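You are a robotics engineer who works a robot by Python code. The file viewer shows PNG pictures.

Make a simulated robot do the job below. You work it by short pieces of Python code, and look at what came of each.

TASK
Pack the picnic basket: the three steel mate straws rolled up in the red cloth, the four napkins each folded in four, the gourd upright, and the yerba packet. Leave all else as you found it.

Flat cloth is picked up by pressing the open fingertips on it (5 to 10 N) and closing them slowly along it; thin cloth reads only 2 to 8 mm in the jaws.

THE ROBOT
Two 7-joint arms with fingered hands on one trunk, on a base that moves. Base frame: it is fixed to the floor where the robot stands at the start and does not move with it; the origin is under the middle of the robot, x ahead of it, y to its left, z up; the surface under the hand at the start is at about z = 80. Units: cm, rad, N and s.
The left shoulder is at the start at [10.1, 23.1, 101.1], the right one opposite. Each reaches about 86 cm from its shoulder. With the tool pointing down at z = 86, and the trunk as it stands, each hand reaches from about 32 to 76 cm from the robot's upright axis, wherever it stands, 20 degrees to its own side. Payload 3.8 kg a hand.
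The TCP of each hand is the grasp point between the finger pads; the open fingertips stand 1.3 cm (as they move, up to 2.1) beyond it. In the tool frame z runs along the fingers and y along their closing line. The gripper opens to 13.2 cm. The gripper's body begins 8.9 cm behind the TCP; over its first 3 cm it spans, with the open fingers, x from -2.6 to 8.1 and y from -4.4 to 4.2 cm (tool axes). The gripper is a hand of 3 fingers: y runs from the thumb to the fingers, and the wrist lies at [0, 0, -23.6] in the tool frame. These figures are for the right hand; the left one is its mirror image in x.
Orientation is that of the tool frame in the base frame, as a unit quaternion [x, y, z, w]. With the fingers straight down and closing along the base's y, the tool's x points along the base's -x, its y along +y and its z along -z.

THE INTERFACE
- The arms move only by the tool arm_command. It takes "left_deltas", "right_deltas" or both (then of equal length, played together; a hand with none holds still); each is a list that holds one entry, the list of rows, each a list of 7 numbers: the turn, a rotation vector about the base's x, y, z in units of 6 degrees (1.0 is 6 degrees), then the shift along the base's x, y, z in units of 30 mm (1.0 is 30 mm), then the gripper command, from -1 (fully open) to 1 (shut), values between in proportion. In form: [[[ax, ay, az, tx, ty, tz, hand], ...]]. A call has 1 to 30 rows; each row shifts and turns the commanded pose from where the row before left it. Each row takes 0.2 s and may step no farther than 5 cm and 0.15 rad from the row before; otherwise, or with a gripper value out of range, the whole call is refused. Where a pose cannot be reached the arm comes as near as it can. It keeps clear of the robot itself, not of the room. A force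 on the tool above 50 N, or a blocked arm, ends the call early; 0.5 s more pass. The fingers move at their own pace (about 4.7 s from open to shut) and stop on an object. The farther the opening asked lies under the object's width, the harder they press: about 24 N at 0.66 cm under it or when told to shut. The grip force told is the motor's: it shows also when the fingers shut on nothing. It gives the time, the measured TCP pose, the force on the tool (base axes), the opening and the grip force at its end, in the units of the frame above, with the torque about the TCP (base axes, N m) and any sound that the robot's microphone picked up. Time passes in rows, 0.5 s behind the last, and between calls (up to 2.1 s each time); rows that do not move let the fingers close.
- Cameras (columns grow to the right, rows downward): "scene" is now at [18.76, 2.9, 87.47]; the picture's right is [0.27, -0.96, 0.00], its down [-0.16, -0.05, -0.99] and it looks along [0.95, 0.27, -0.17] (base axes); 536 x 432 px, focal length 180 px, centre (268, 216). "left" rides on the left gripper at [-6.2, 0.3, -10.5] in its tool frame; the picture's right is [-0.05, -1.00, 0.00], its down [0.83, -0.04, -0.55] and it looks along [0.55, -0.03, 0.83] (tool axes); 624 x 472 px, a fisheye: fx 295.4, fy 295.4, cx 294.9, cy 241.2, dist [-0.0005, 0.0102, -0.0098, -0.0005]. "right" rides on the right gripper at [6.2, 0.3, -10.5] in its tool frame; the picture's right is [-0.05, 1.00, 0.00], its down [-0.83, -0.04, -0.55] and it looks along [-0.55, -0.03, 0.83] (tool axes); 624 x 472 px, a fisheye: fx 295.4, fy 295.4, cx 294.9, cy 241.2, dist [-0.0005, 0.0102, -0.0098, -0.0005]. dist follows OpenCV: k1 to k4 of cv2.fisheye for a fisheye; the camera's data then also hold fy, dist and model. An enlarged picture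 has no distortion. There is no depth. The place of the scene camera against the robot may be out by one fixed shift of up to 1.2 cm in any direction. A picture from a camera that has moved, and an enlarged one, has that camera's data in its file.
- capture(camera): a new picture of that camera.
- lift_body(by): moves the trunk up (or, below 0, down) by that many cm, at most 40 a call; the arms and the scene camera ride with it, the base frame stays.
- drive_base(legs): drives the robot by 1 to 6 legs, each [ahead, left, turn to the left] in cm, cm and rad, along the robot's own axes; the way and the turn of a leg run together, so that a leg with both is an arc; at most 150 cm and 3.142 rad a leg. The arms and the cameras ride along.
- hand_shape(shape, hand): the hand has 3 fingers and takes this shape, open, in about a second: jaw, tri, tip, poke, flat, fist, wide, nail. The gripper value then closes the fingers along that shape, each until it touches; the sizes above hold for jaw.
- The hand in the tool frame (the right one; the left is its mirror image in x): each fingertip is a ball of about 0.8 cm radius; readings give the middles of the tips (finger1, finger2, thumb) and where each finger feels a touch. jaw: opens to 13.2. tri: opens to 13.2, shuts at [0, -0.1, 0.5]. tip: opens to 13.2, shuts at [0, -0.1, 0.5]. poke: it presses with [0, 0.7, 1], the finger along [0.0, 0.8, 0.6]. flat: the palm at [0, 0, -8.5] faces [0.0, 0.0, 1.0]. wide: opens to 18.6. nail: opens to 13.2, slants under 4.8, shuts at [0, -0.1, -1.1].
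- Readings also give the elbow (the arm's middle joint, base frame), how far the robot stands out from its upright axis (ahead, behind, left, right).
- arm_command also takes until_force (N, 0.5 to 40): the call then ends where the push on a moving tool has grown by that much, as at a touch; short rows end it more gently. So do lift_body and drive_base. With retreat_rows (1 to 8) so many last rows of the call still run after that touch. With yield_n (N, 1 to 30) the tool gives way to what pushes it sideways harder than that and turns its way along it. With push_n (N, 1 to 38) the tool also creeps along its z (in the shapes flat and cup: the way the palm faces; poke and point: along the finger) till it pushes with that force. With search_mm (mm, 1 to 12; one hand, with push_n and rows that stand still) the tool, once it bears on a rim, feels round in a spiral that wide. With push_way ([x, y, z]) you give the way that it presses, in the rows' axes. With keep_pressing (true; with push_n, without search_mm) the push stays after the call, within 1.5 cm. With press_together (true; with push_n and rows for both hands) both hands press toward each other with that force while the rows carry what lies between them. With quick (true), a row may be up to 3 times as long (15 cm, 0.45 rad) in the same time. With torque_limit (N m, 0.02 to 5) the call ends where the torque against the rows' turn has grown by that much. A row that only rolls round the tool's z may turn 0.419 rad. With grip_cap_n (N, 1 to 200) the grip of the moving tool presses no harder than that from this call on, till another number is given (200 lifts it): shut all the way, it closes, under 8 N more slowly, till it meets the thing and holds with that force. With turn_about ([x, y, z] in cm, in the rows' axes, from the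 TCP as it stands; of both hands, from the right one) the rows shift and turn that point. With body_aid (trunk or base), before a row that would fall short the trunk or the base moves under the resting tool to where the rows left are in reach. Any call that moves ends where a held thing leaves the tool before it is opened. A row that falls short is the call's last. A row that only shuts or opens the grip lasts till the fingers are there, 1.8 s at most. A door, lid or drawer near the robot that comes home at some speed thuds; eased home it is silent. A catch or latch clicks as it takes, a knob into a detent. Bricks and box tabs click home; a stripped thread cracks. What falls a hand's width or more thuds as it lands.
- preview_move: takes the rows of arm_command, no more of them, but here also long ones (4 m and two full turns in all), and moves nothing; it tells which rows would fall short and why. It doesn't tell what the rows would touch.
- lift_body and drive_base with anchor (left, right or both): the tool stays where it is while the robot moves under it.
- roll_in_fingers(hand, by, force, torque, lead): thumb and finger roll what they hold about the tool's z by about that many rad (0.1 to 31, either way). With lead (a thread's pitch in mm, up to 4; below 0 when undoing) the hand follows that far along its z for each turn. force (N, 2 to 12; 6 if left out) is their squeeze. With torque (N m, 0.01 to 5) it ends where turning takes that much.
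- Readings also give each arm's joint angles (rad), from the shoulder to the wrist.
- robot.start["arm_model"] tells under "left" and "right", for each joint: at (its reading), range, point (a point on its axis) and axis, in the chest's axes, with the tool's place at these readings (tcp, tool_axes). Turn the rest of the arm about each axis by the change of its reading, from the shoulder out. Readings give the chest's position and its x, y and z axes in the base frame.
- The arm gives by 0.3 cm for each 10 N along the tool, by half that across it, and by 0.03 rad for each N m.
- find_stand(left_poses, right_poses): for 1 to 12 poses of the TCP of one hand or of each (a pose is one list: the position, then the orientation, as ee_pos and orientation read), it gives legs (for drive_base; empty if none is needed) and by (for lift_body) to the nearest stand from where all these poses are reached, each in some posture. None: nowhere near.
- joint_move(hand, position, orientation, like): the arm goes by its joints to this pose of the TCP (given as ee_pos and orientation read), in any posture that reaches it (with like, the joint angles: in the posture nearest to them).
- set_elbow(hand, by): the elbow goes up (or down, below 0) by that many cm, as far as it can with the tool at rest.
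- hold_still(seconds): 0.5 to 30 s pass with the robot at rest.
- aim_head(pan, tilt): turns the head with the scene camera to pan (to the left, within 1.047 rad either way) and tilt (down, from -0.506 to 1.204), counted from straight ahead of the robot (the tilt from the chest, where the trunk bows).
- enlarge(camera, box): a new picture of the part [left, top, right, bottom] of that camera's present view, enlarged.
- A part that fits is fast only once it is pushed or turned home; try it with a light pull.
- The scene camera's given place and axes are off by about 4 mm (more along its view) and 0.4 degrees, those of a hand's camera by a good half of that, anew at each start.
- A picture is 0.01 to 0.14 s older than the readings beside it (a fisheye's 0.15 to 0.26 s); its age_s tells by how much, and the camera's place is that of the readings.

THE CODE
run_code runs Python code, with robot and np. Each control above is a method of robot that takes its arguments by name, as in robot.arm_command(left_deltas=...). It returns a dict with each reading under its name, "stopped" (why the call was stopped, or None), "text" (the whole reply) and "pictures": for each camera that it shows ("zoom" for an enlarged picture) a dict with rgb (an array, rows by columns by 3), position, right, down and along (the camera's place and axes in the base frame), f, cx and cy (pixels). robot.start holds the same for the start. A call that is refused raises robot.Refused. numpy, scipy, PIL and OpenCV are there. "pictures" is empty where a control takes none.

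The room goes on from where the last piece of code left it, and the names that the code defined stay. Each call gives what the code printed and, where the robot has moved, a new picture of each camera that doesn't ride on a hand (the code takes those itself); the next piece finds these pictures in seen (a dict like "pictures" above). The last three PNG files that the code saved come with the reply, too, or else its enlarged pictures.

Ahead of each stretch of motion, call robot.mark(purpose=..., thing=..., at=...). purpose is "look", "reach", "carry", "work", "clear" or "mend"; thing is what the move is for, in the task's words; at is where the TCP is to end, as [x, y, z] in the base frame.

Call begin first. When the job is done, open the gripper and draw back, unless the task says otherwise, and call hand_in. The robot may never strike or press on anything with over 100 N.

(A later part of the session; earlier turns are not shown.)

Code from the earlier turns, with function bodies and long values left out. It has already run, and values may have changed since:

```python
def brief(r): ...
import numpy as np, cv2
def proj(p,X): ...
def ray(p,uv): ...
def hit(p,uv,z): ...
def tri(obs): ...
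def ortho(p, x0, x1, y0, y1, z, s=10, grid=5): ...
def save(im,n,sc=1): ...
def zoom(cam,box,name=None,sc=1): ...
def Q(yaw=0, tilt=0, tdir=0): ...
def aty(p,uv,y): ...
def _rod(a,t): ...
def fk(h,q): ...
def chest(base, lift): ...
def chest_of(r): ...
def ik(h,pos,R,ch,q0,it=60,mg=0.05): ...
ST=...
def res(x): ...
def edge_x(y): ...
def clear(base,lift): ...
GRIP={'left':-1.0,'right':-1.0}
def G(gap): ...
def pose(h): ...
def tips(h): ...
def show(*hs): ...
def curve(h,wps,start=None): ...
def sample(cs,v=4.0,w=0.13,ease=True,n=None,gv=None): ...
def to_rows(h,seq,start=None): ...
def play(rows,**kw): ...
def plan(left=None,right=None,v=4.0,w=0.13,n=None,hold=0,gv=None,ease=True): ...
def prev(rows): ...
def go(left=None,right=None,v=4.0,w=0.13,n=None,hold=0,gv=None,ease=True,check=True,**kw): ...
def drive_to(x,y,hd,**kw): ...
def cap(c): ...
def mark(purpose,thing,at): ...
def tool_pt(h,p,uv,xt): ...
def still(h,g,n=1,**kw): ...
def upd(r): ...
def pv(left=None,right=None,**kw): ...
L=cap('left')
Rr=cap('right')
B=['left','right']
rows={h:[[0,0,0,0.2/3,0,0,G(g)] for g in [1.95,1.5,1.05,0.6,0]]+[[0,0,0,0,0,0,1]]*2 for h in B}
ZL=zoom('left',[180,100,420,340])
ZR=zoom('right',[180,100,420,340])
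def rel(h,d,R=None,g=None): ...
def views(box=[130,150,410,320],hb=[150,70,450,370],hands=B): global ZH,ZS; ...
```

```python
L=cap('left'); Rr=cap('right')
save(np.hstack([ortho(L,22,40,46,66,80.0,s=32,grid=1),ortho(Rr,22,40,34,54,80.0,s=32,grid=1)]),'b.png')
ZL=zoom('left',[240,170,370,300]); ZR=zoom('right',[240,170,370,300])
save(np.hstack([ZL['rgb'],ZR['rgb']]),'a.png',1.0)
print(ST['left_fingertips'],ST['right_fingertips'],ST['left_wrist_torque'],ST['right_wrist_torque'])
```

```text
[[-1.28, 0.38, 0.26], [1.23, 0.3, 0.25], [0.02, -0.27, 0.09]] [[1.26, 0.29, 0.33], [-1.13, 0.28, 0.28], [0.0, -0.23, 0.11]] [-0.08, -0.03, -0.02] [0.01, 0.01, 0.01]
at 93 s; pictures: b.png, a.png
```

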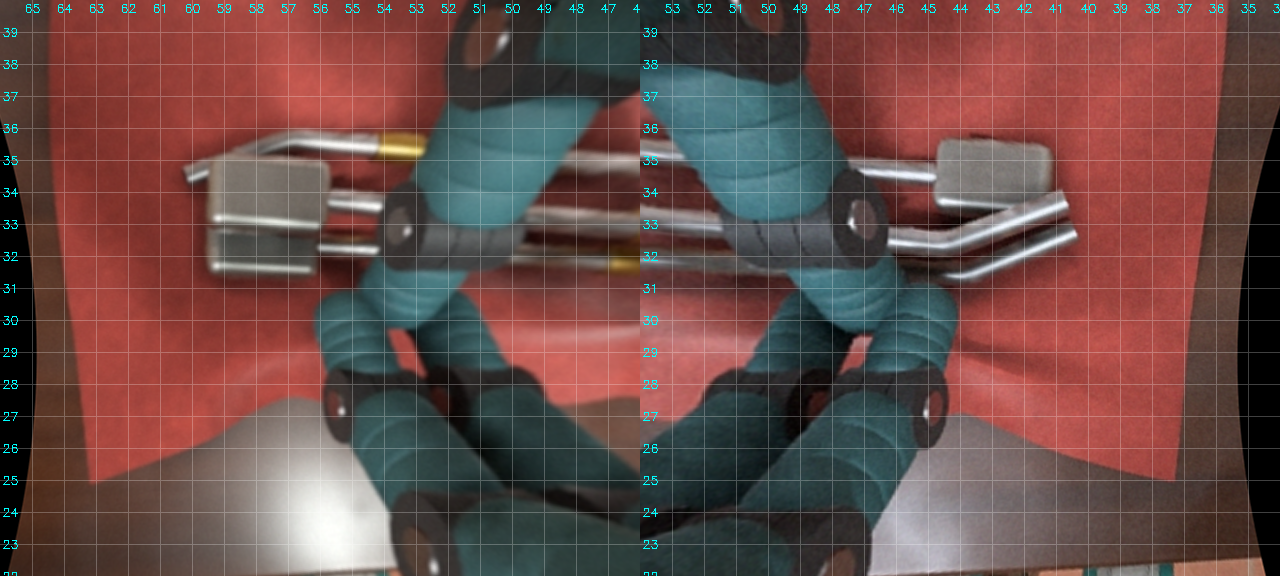

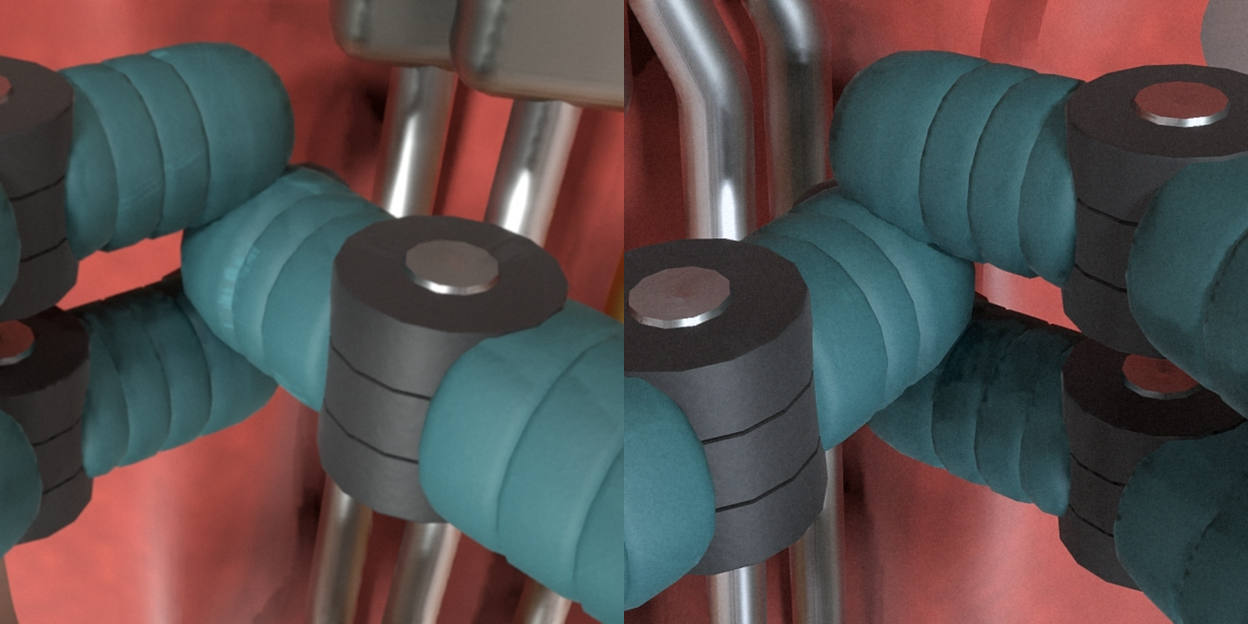

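```python
mark('mend','near edge of the red cloth',[30.4,44.8,81.1])
go(left=[((29.5,55.0,83),None,G(1.4)),((29.3,54.8,81.6),None,None)],right=[((29.3,45.0,83),None,G(1.4)),((29.05,45.2,81.6),None,None)],n=4)
still(B,G(1.4),3,push_n=4); show(*B); print(ST['left_wrist_torque'],ST['right_wrist_torque'])
rows={h:[[0,0,0,0.28/3,0,0,G(g)] for g in [1.95,2.5,3.05,3.6,4.15]] for h in B}
play(rows,push_n=4); show(*B); print(ST['left_wrist_torque'],ST['right_wrist_torque'])
views()
```

```text
t 95.0 stopped: None base [-8.1, 49.12, 0.04] chest [-5.55, 49.17, 111.61]
  left [29.29 54.78 81.23] z [-0.  0. -1.] y [-1.  0.  0.] F [-0.7, 0.1, 2.1] gap 1.36 gf 0.1 jaw q [ 1.67  0.77 -1.33  2.07 -1.76  1.5   1.62]
    tips [[27.75, 56.0, 80.73], [27.82, 53.59, 80.74], [30.88, 54.76, 80.77]] {}
  right [29.04 45.21 81.34] z [ 0.  0. -1.] y [-1.  0.  0.] F [-0.1, -0.5, 3.2] gap 1.3 gf 0.0 jaw q [ 1.59  0.79 -1.26  2.11  1.35 -1.56 -1.45]
    tips [[27.56, 44.04, 80.78], [27.46, 46.43, 80.78], [30.62, 45.18, 80.81]] {}
  > left joints allow a turn about the tool's z of: [4.538, -1.396]
  > right joints allow a turn about the tool's z of: [4.538, -1.571]
[0.02, -0.04, 0.0] [0.02, 0.02, 0.01]
t 96.5 stopped: None base [-8.1, 49.12, 0.04] chest [-5.57, 49.17, 111.6]
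  left [30.59 54.84 81.17] z [-0.  0. -1.] y [-1. -0.  0.] F [-0.5, 0.5, 1.8] gap 4.09 gf 11.0 jaw q [ 1.67  0.77 -1.33  2.02 -1.75  1.5   1.57]
    tips [[27.82, 56.05, 80.74], [27.74, 53.64, 80.69], [33.22, 54.79, 80.91]] {}
  right [30.4  45.24 81.25] z [-0.  0. -1.] y [-1. -0.  0.] F [-0.9, -0.4, 4.7] gap 4.4 gf 10.7 jaw q [ 1.6   0.79 -1.26  2.06  1.36 -1.55 -1.5 ]
    tips [[27.19, 44.01, 80.79], [27.11, 46.49, 80.78], [33.08, 45.16, 80.84]] {}
  > left joints allow a turn about the tool's z of: [4.538, -1.396]
  > right joints allow a turn about the tool's z of: [4.538, -1.396]
[-0.1, 0.02, 0.0] [0.01, 0.15, 0.01]
at 98 s; pictures: scene, a.png, b.png
```

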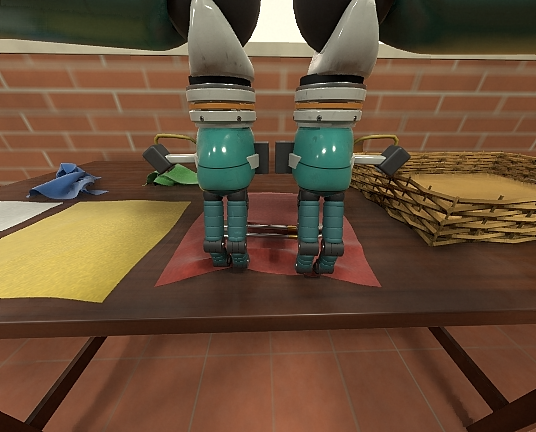

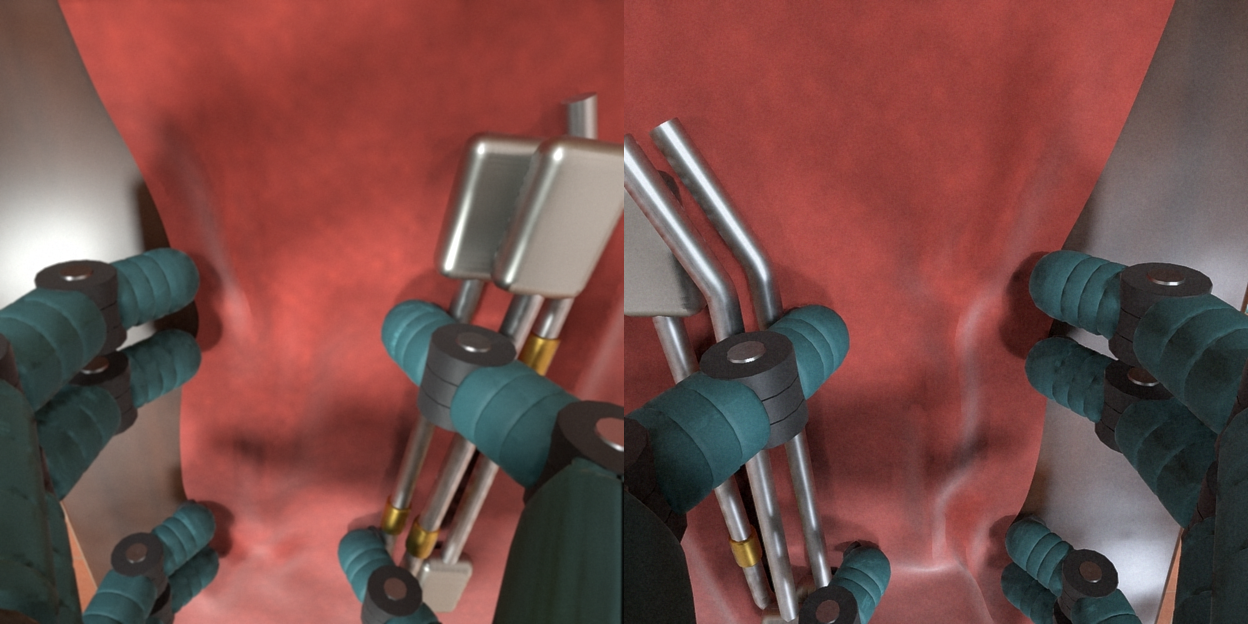

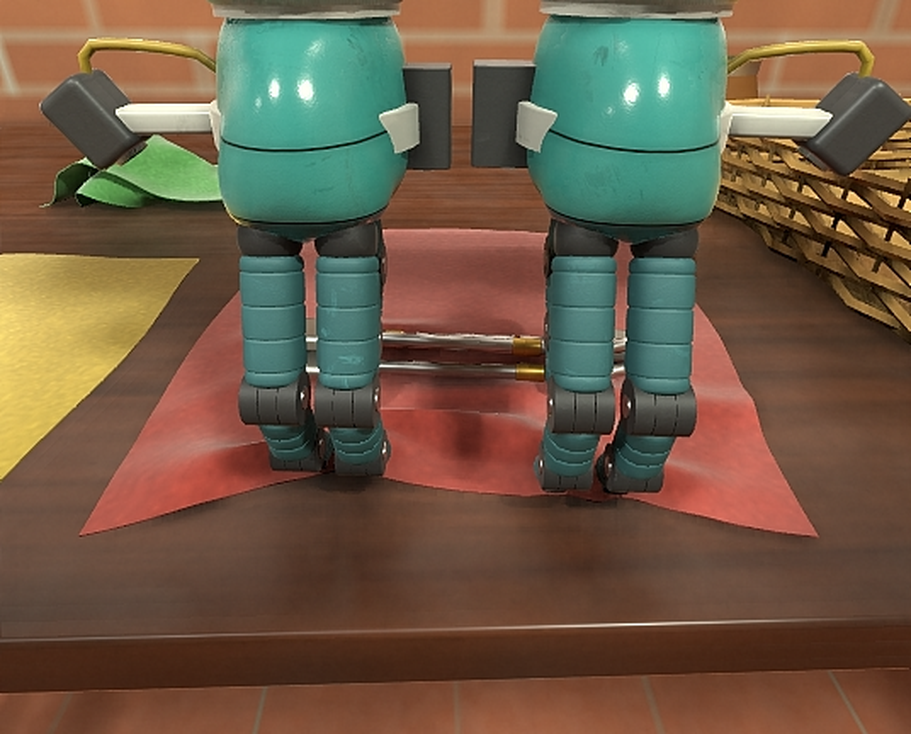

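```python
L=cap('left'); Rr=cap('right')
save(np.hstack([ortho(L,22,42,46,66,80.0,s=32,grid=1),ortho(Rr,22,42,34,54,80.0,s=32,grid=1)]),'b.png')
Z=zoom('scene',[195,235,350,295],'a.png',2.2)
```

```text
at 98 s; pictures: b.png, a.png
```

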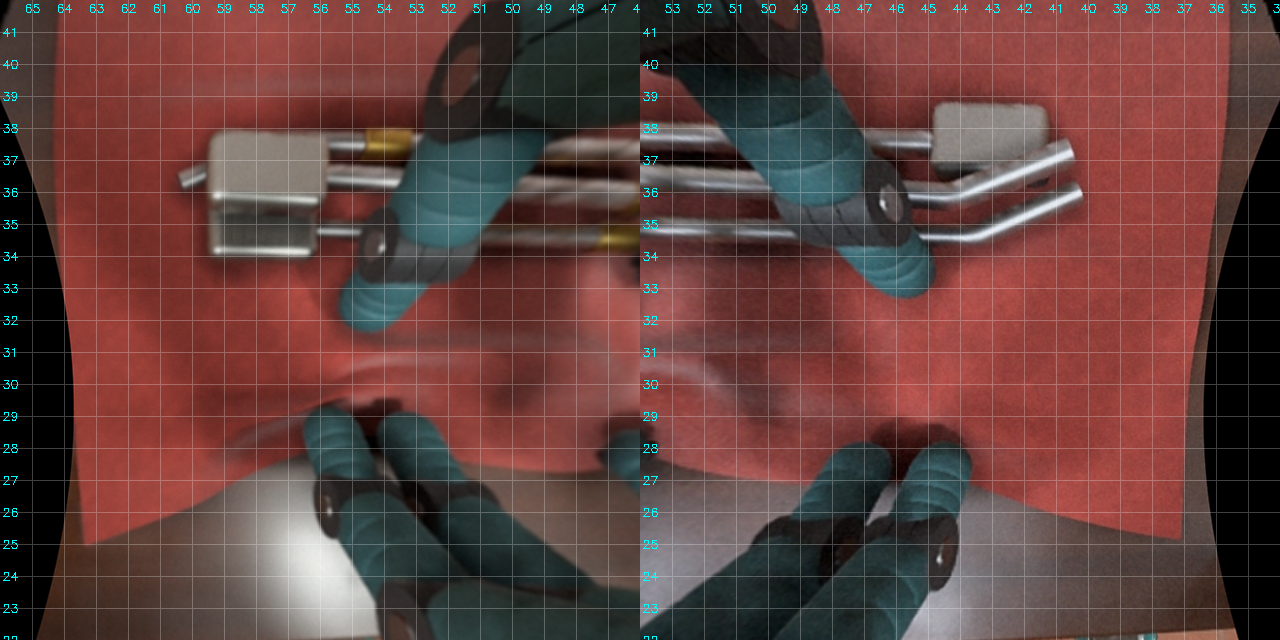

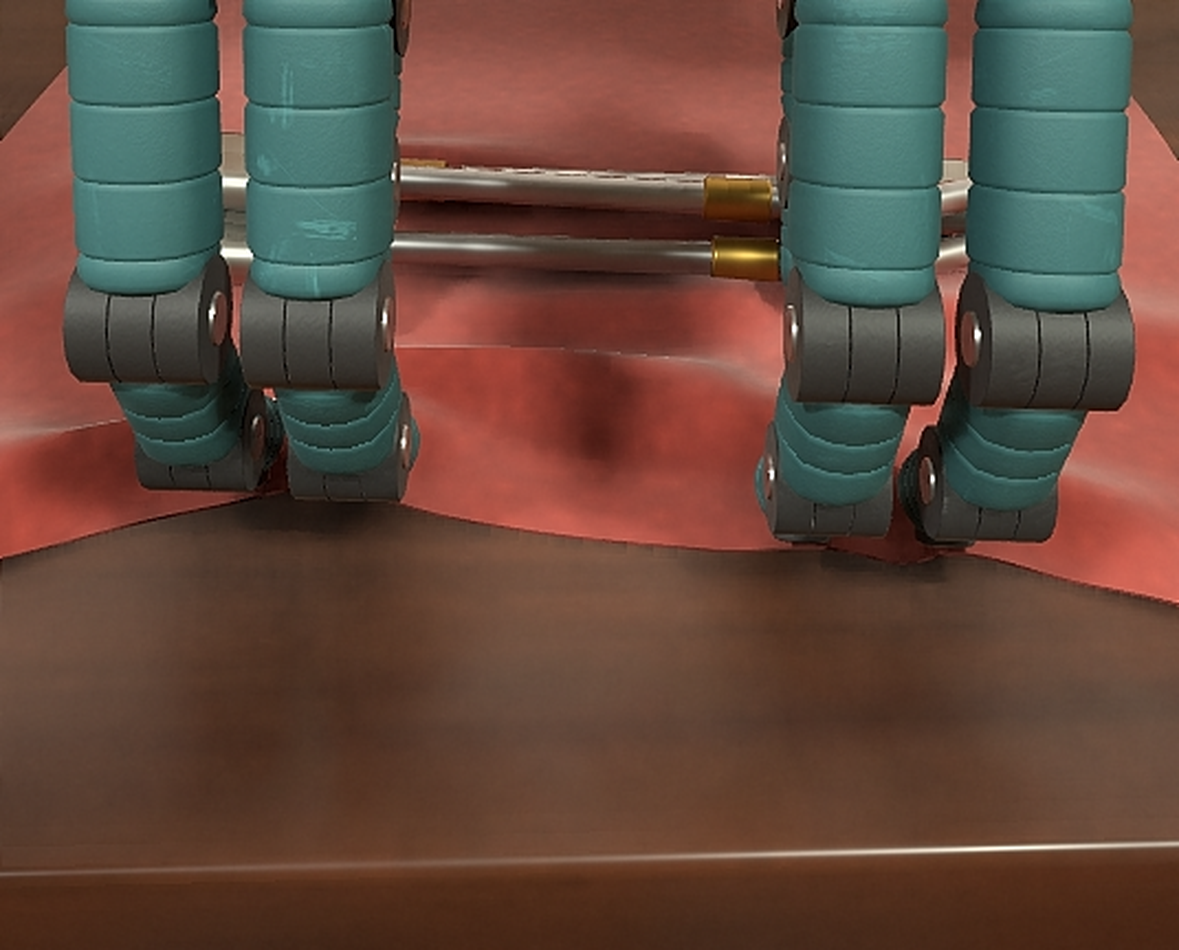

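```python
mark('work','near edge of the red cloth',[31.8,45.2,81.0])
play({h:[[0,0.25,0,0,0,0,GRIP[h]]]*2+[[0,0,0,0,0,0,GRIP[h]]]*2 for h in B},push_n=8); show(*B); print(ST['left_wrist_torque'],ST['right_wrist_torque'])
rows={h:[[0,0.05,0,0.15/3,0,0,G(g)] for g in np.linspace(3.7,0,9)]+[[0,0,0,0,0,0,1]]*2 for h in B}
play(rows,push_n=8); show(*B); print(ST['left_wrist_torque'],ST['right_wrist_torque'])
views(hb=[190,110,410,330])
```

```text
t 98.8 stopped: None base [-8.1, 49.13, 0.04] chest [-5.64, 49.16, 111.61]
  left [30.78 54.79 81.17] z [-0.04 -0.   -1.  ] y [-1.   -0.    0.04] F [1.0, 1.5, 9.5] gap 2.7 gf 0.5 jaw q [ 1.66  0.76 -1.32  1.98 -1.71  1.5   1.54]
    tips [[28.68, 55.99, 80.73], [28.53, 53.52, 80.75], [32.8, 54.86, 80.81]] {'left_touch': [None, None, [-0.16, -2.24, 1.26]]}
  right [30.53 45.24 81.34] z [-0.04  0.   -1.  ] y [-1.    0.    0.04] F [1.3, -0.7, 9.2] gap 4.19 gf 0.0 jaw q [ 1.59  0.79 -1.25  2.03  1.4  -1.55 -1.53]
    tips [[27.6, 44.06, 80.93], [27.57, 46.48, 80.9], [33.41, 45.26, 80.91]] {'right_touch': [None, None, [0.18, -3.3, 1.33]]}
  > left joints allow a turn about the tool's z of: [4.538, -1.396]
  > right joints allow a turn about the tool's z of: [4.538, -1.396]
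[0.01, -0.28, 0.02] [-0.03, -0.28, -0.02]
t 101.5 stopped: None base [-8.1, 49.12, 0.04] chest [-5.68, 49.16, 111.61]
  left [31.85 54.75 80.94] z [-0.1 -0.  -1. ] y [-1.  -0.   0.1] F [-2.2, -0.5, 8.1] gap 0.84 gf 11.8 jaw q [ 1.66  0.75 -1.31  1.89 -1.65  1.51  1.45]
    tips [[30.93, 55.98, 80.74], [30.93, 53.54, 80.69], [32.4, 54.77, 80.73]] {'left_touch': [None, None, [-0.35, -0.59, 1.07]]}
  right [31.62 45.27 80.97] z [-0.1   0.01 -1.  ] y [-1.  -0.   0.1] F [-2.6, 0.5, 10.4] gap 0.78 gf 11.6 jaw q [ 1.59  0.78 -1.24  1.94  1.46 -1.55 -1.61]
    tips [[30.72, 44.13, 80.74], [30.81, 46.47, 80.72], [32.13, 45.29, 80.86]] {'right_touch': [None, None, [0.12, -0.48, 1.11]]}
  > left joints allow a turn about the tool's z of: [4.363, -1.571]
  > right joints allow a turn about the tool's z of: [4.712, -1.396]
[-0.02, 0.06, 0.02] [-0.09, 0.06, 0.0]
at 102 s; pictures: scene, a.png, b.png
```

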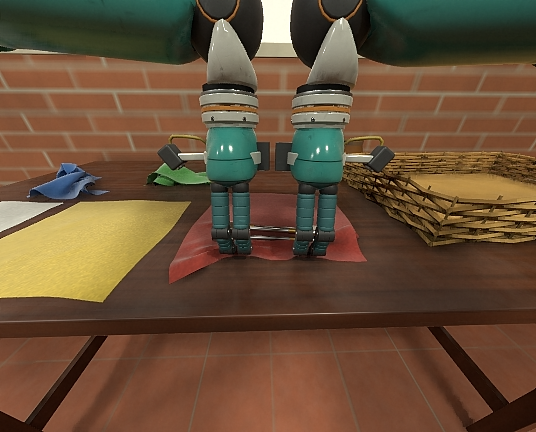

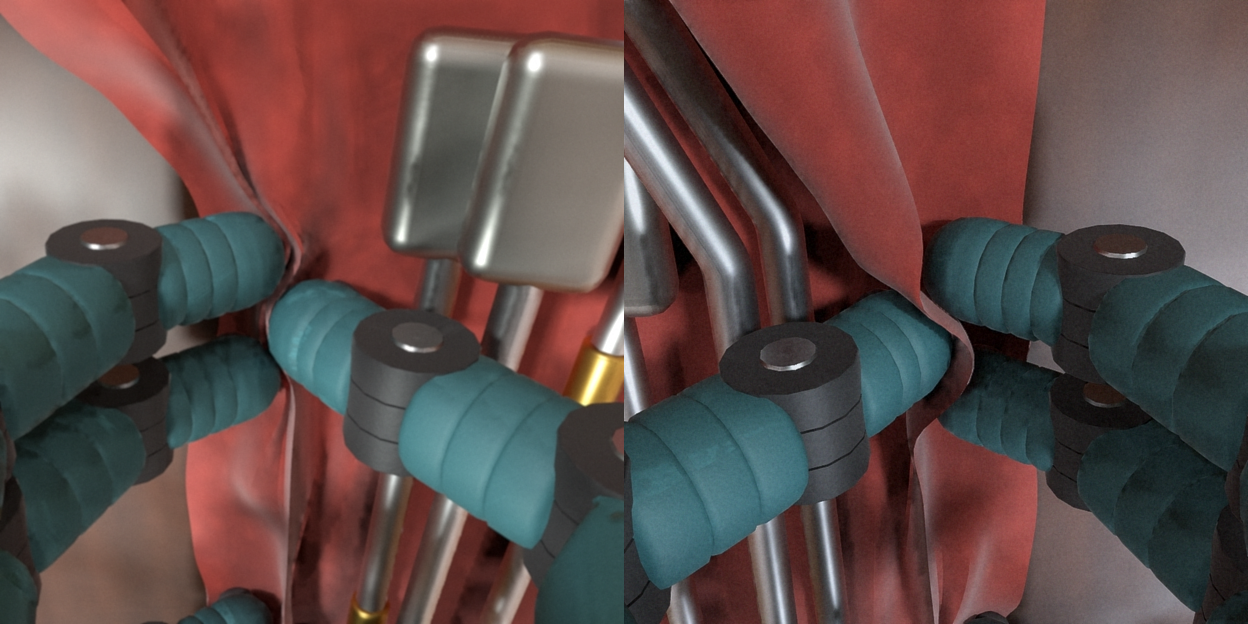

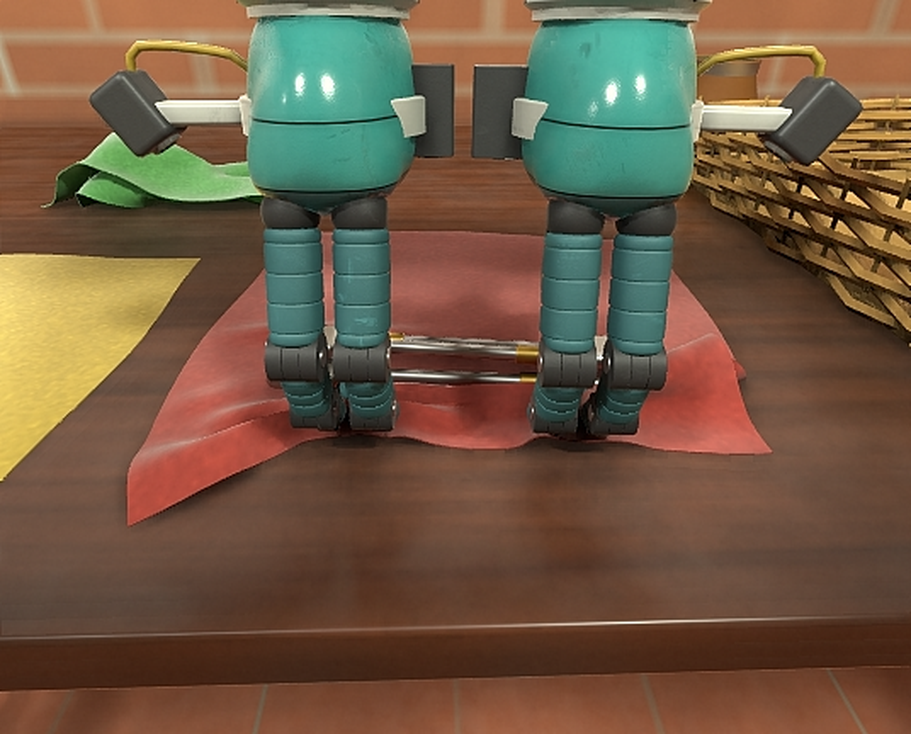

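```python
mark('work','red cloth',[35,45.3,86])
go(left=[rel('left',[0.8,0,2.2]),rel('left',[3.0,0,5.0])],right=[rel('right',[0.9,0,2.2]),rel('right',[3.2,0,5.0])],v=1.0); show(*B)
views(hb=[130,50,470,390])
```

```text
t 103.6 stopped: None base [-8.1, 49.12, 0.04] chest [-5.57, 49.19, 111.6]
  left [35.02 54.78 85.61] z [-0.1 -0.  -1. ] y [-1.   -0.01  0.1 ] F [0.2, -0.9, 0.1] gap 0.25 gf 11.9 jaw q [ 1.74  0.75 -1.25  1.8  -1.55  1.58  1.38]
    tips [[34.28, 55.99, 85.29], [34.26, 53.54, 85.33], [35.56, 54.68, 85.36]] {}
  right [34.99 45.24 85.58] z [-0.1  0.  -1. ] y [-1.  -0.   0.1] F [-0.3, 1.3, -0.5] gap 0.43 gf 11.7 jaw q [ 1.67  0.79 -1.18  1.84  1.55 -1.62 -1.7 ]
    tips [[34.28, 44.01, 85.26], [34.29, 46.42, 85.35], [35.6, 45.25, 85.38]] {}
  > left joints allow a turn about the tool's z of: [4.363, -1.571]
  > right joints allow a turn about the tool's z of: [4.712, -1.222]
at 104 s; pictures: scene, a.png, b.png
```

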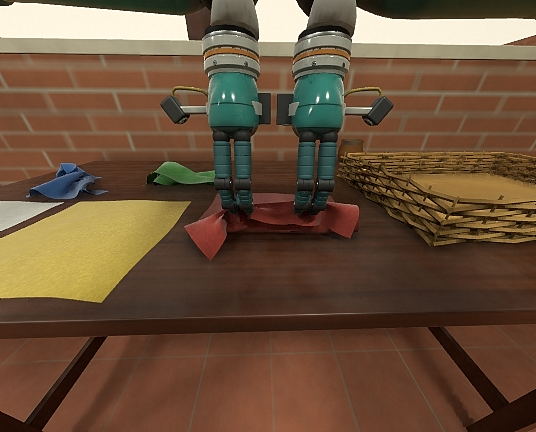

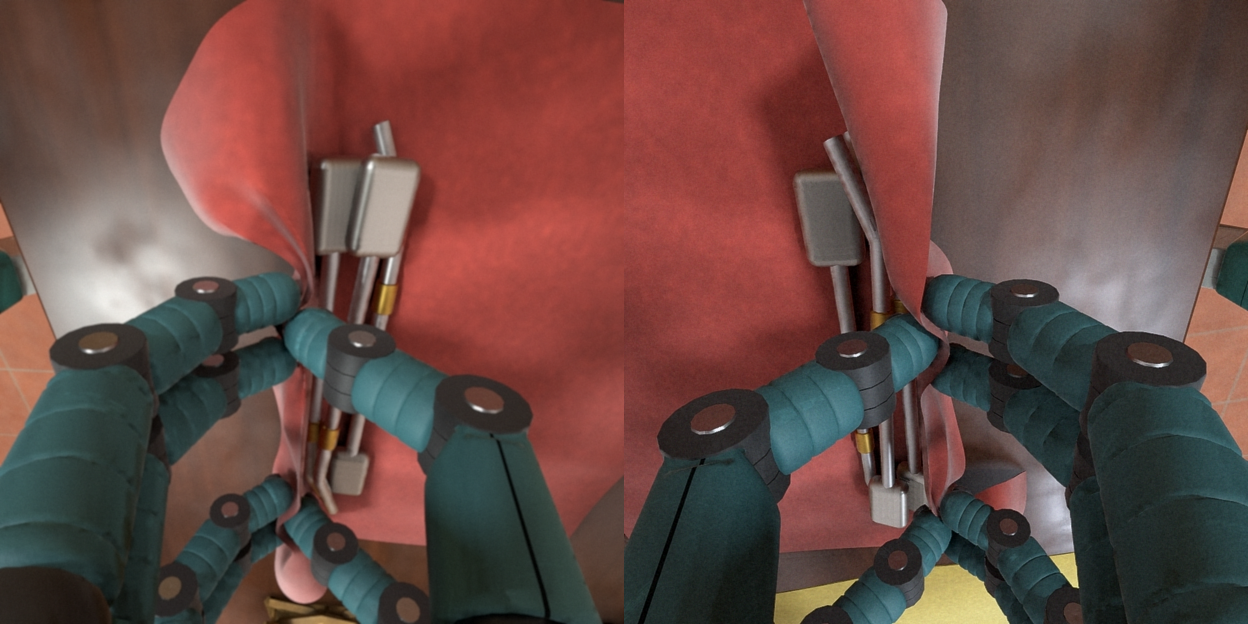

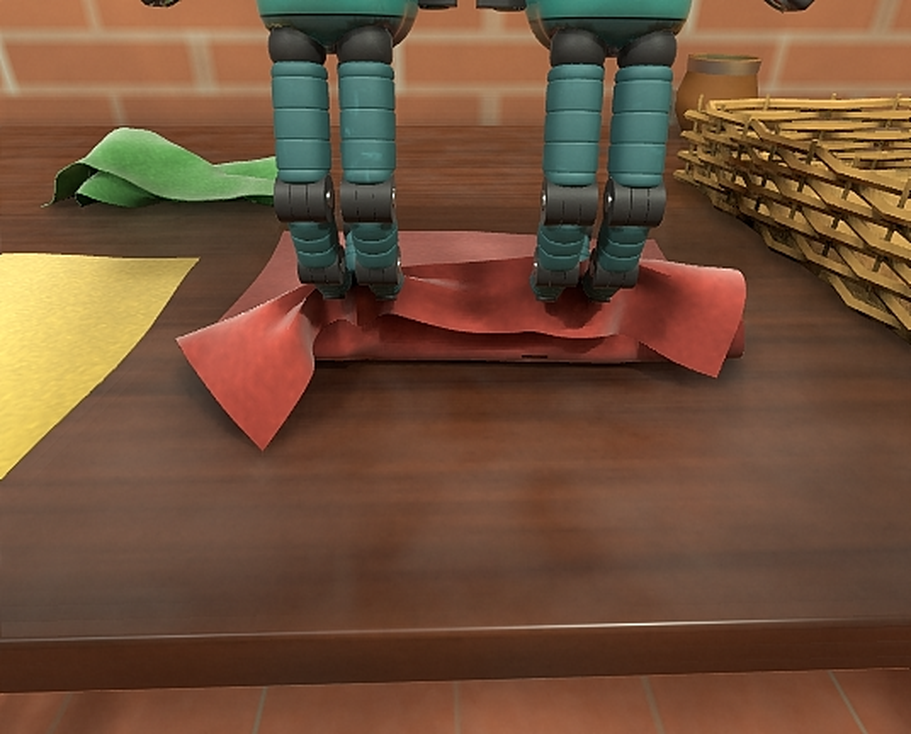

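```python
for n,a,b in [('top head L',(392,205),(890-624,500)),('head R',(349,470),(828-624,215)),('near head',(335,205),(916-624,487))]:
    print(n,tri([(ZH['left'],a),(ZH['right'],b)]))
L=cap('left'); Rr=cap('right')
save(np.hstack([ortho(L,26,58,46,68,80.4,s=28,grid=2),ortho(Rr,26,58,32,54,80.4,s=28,grid=2)]),'b.png')
```

```text
top head L (array([37.36, 57.99, 81.39]), array([0.25, 0.25]))
head R (array([37.98, 42.69, 79.72]), array([0.03, 0.03]))
near head (array([35.62, 57.73, 80.87]), array([0.04, 0.04]))
at 104 s; pictures: b.png
```

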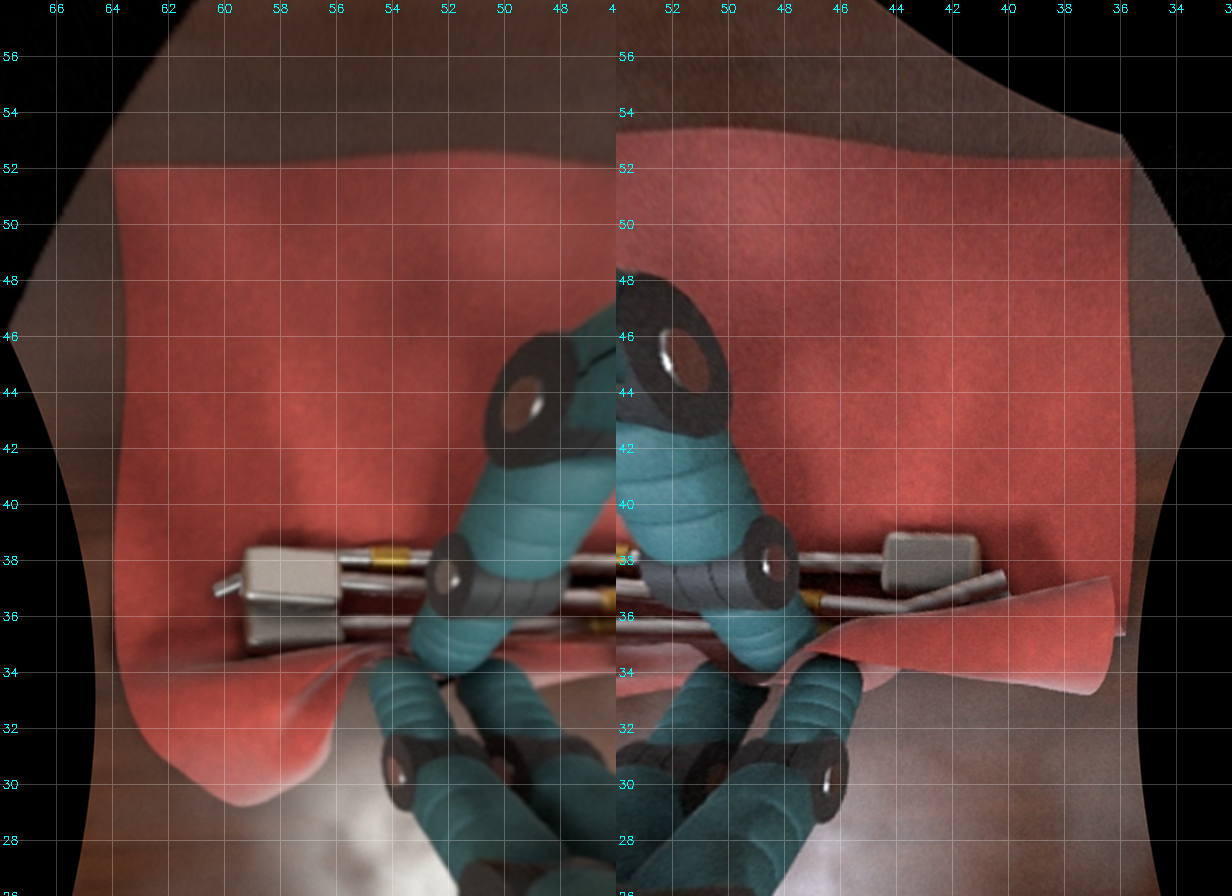

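```python
mark('work','red cloth',[41,45.3,81.9])
def both(x,z,T=None,g=None,yl=54.9,yr=45.1):
    R=None if T is None else Q(90,T)
    return ((x,yl,z),R,g),((x,yr,z),R,g)
def go2(ws,**kw): return go(left=[w[0] for w in ws],right=[w[1] for w in ws],**kw)
go2([both(38.0,85.3,-10),both(40.3,83.7,-18),both(41.2,81.9,-22)],v=1.0); show(*B)
views(hb=[100,20,500,420])
```

```text
t 106.1 stopped: None base [-8.1, 49.13, 0.04] chest [-5.6, 49.19, 111.61]
  left [41.21 54.85 82.05] z [-0.38  0.   -0.92] y [-0.92  0.    0.38] F [1.6, -1.0, 3.3] gap 0.25 gf 12.2 jaw q [ 1.73  0.52 -1.27  1.11 -1.4   1.72  0.92]
    tips [[40.5, 56.11, 81.9], [40.38, 53.62, 82.0], [41.65, 54.75, 81.65]] {}
  right [41.11 45.13 81.88] z [-0.38 -0.   -0.92] y [-0.92 -0.    0.38] F [-0.8, 2.7, -0.1] gap 0.43 gf 11.8 jaw q [ 1.66  0.59 -1.18  1.2   1.7  -1.74 -2.13]
    tips [[40.34, 43.9, 81.79], [40.37, 46.31, 81.86], [41.64, 45.14, 81.51]] {}
  > left joints allow a turn about the tool's z of: [3.84, -2.094]
  > right joints allow a turn about the tool's z of: [5.236, -0.873]
at 106 s; pictures: scene, a.png, b.png
```

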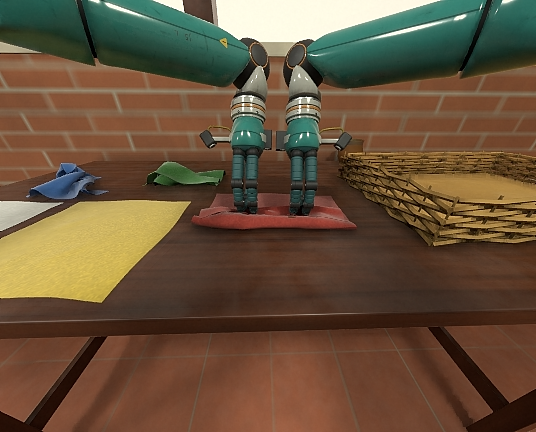

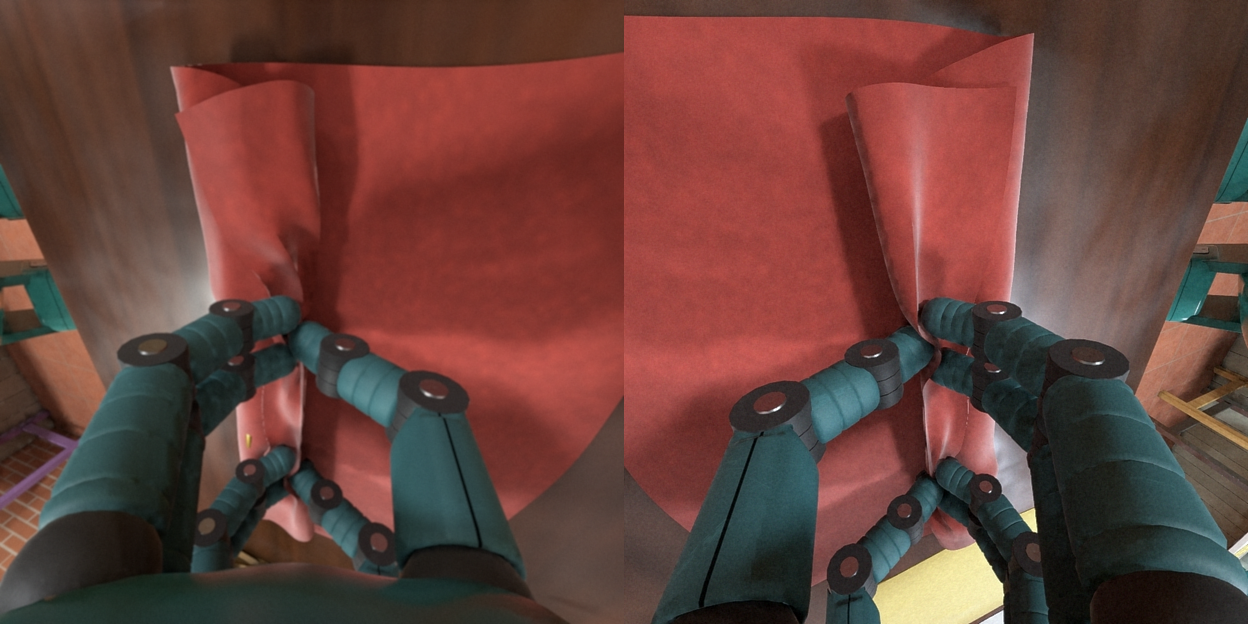

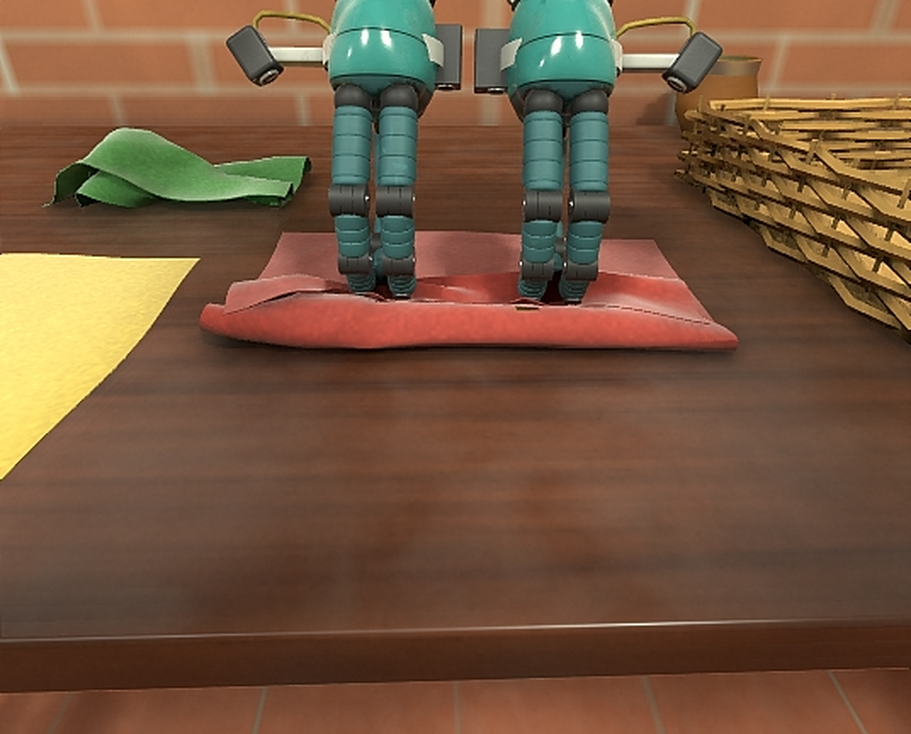

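```python
L=cap('left'); Rr=cap('right')
save(np.hstack([ortho(L,30,58,46,68,81,s=28,grid=2),ortho(Rr,30,58,32,54,81,s=28,grid=2)]),'b.png')
ZL=zoom('left',[230,220,370,380]); ZR=zoom('right',[230,220,370,380])
save(np.hstack([ZL['rgb'],ZR['rgb']]),'a.png',1.0)
```

```text
at 106 s; pictures: b.png, a.png
```

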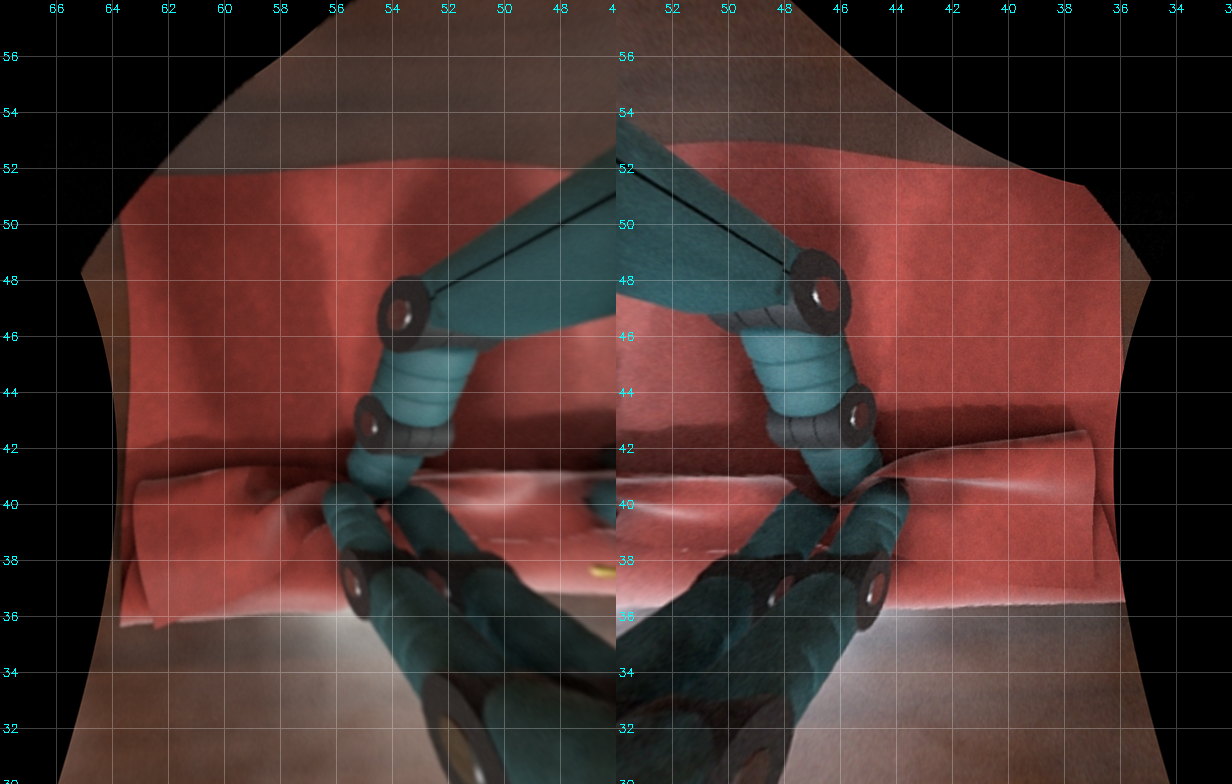

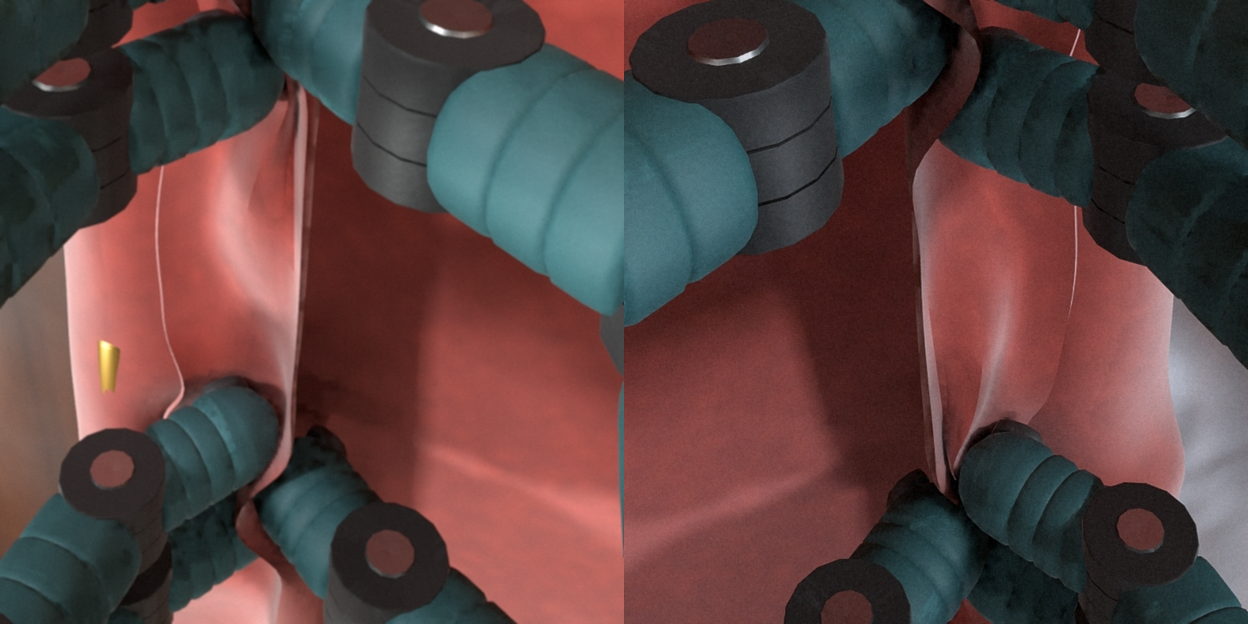

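```python
mark('clear','red cloth',[41.5,45.1,83.5])
go2([both(41.5,82.3,-22,G(1.4))],n=1,hold=1)
mark('reach','bundle of straws in the red cloth',[38.7,45.1,84])
go2([both(41.3,84.2,-15,G(3.2)),both(38.7,84.2,-1,G(6.0),yl=54.6,yr=45.0)],n=6,hold=1); show(*B)
views(hb=[100,20,500,420])
L=cap('left'); Rr=cap('right')
save(np.hstack([ortho(L,30,58,46,68,81,s=28,grid=2),ortho(Rr,30,58,32,54,81,s=28,grid=2)]),'c.png')
```

```text
t 108.7 stopped: None base [-8.1, 49.12, 0.04] chest [-5.55, 49.18, 111.56]
  left [38.69 54.63 84.17] z [-0.02  0.   -1.  ] y [-1.   -0.    0.02] F [0.2, 0.5, 0.0] gap 5.89 gf 0.0 jaw q [ 1.74  0.73 -1.28  1.71 -1.64  1.53  1.32]
    tips [[34.95, 55.76, 83.75], [35.04, 53.38, 83.76], [42.56, 54.62, 83.69]] {}
  right [38.7  45.07 84.15] z [-0.02  0.01 -1.  ] y [-1.    0.01  0.02] F [0.3, -0.2, 0.3] gap 5.89 gf 0.1 jaw q [ 1.67  0.78 -1.21  1.77  1.47 -1.57 -1.75]
    tips [[34.91, 43.87, 83.79], [34.98, 46.26, 83.77], [42.64, 45.04, 83.67]] {}
  > left joints allow a turn about the tool's z of: [4.189, -1.745]
  > right joints allow a turn about the tool's z of: [4.887, -1.222]
at 109 s; pictures: scene, a.png, b.png, c.png
```

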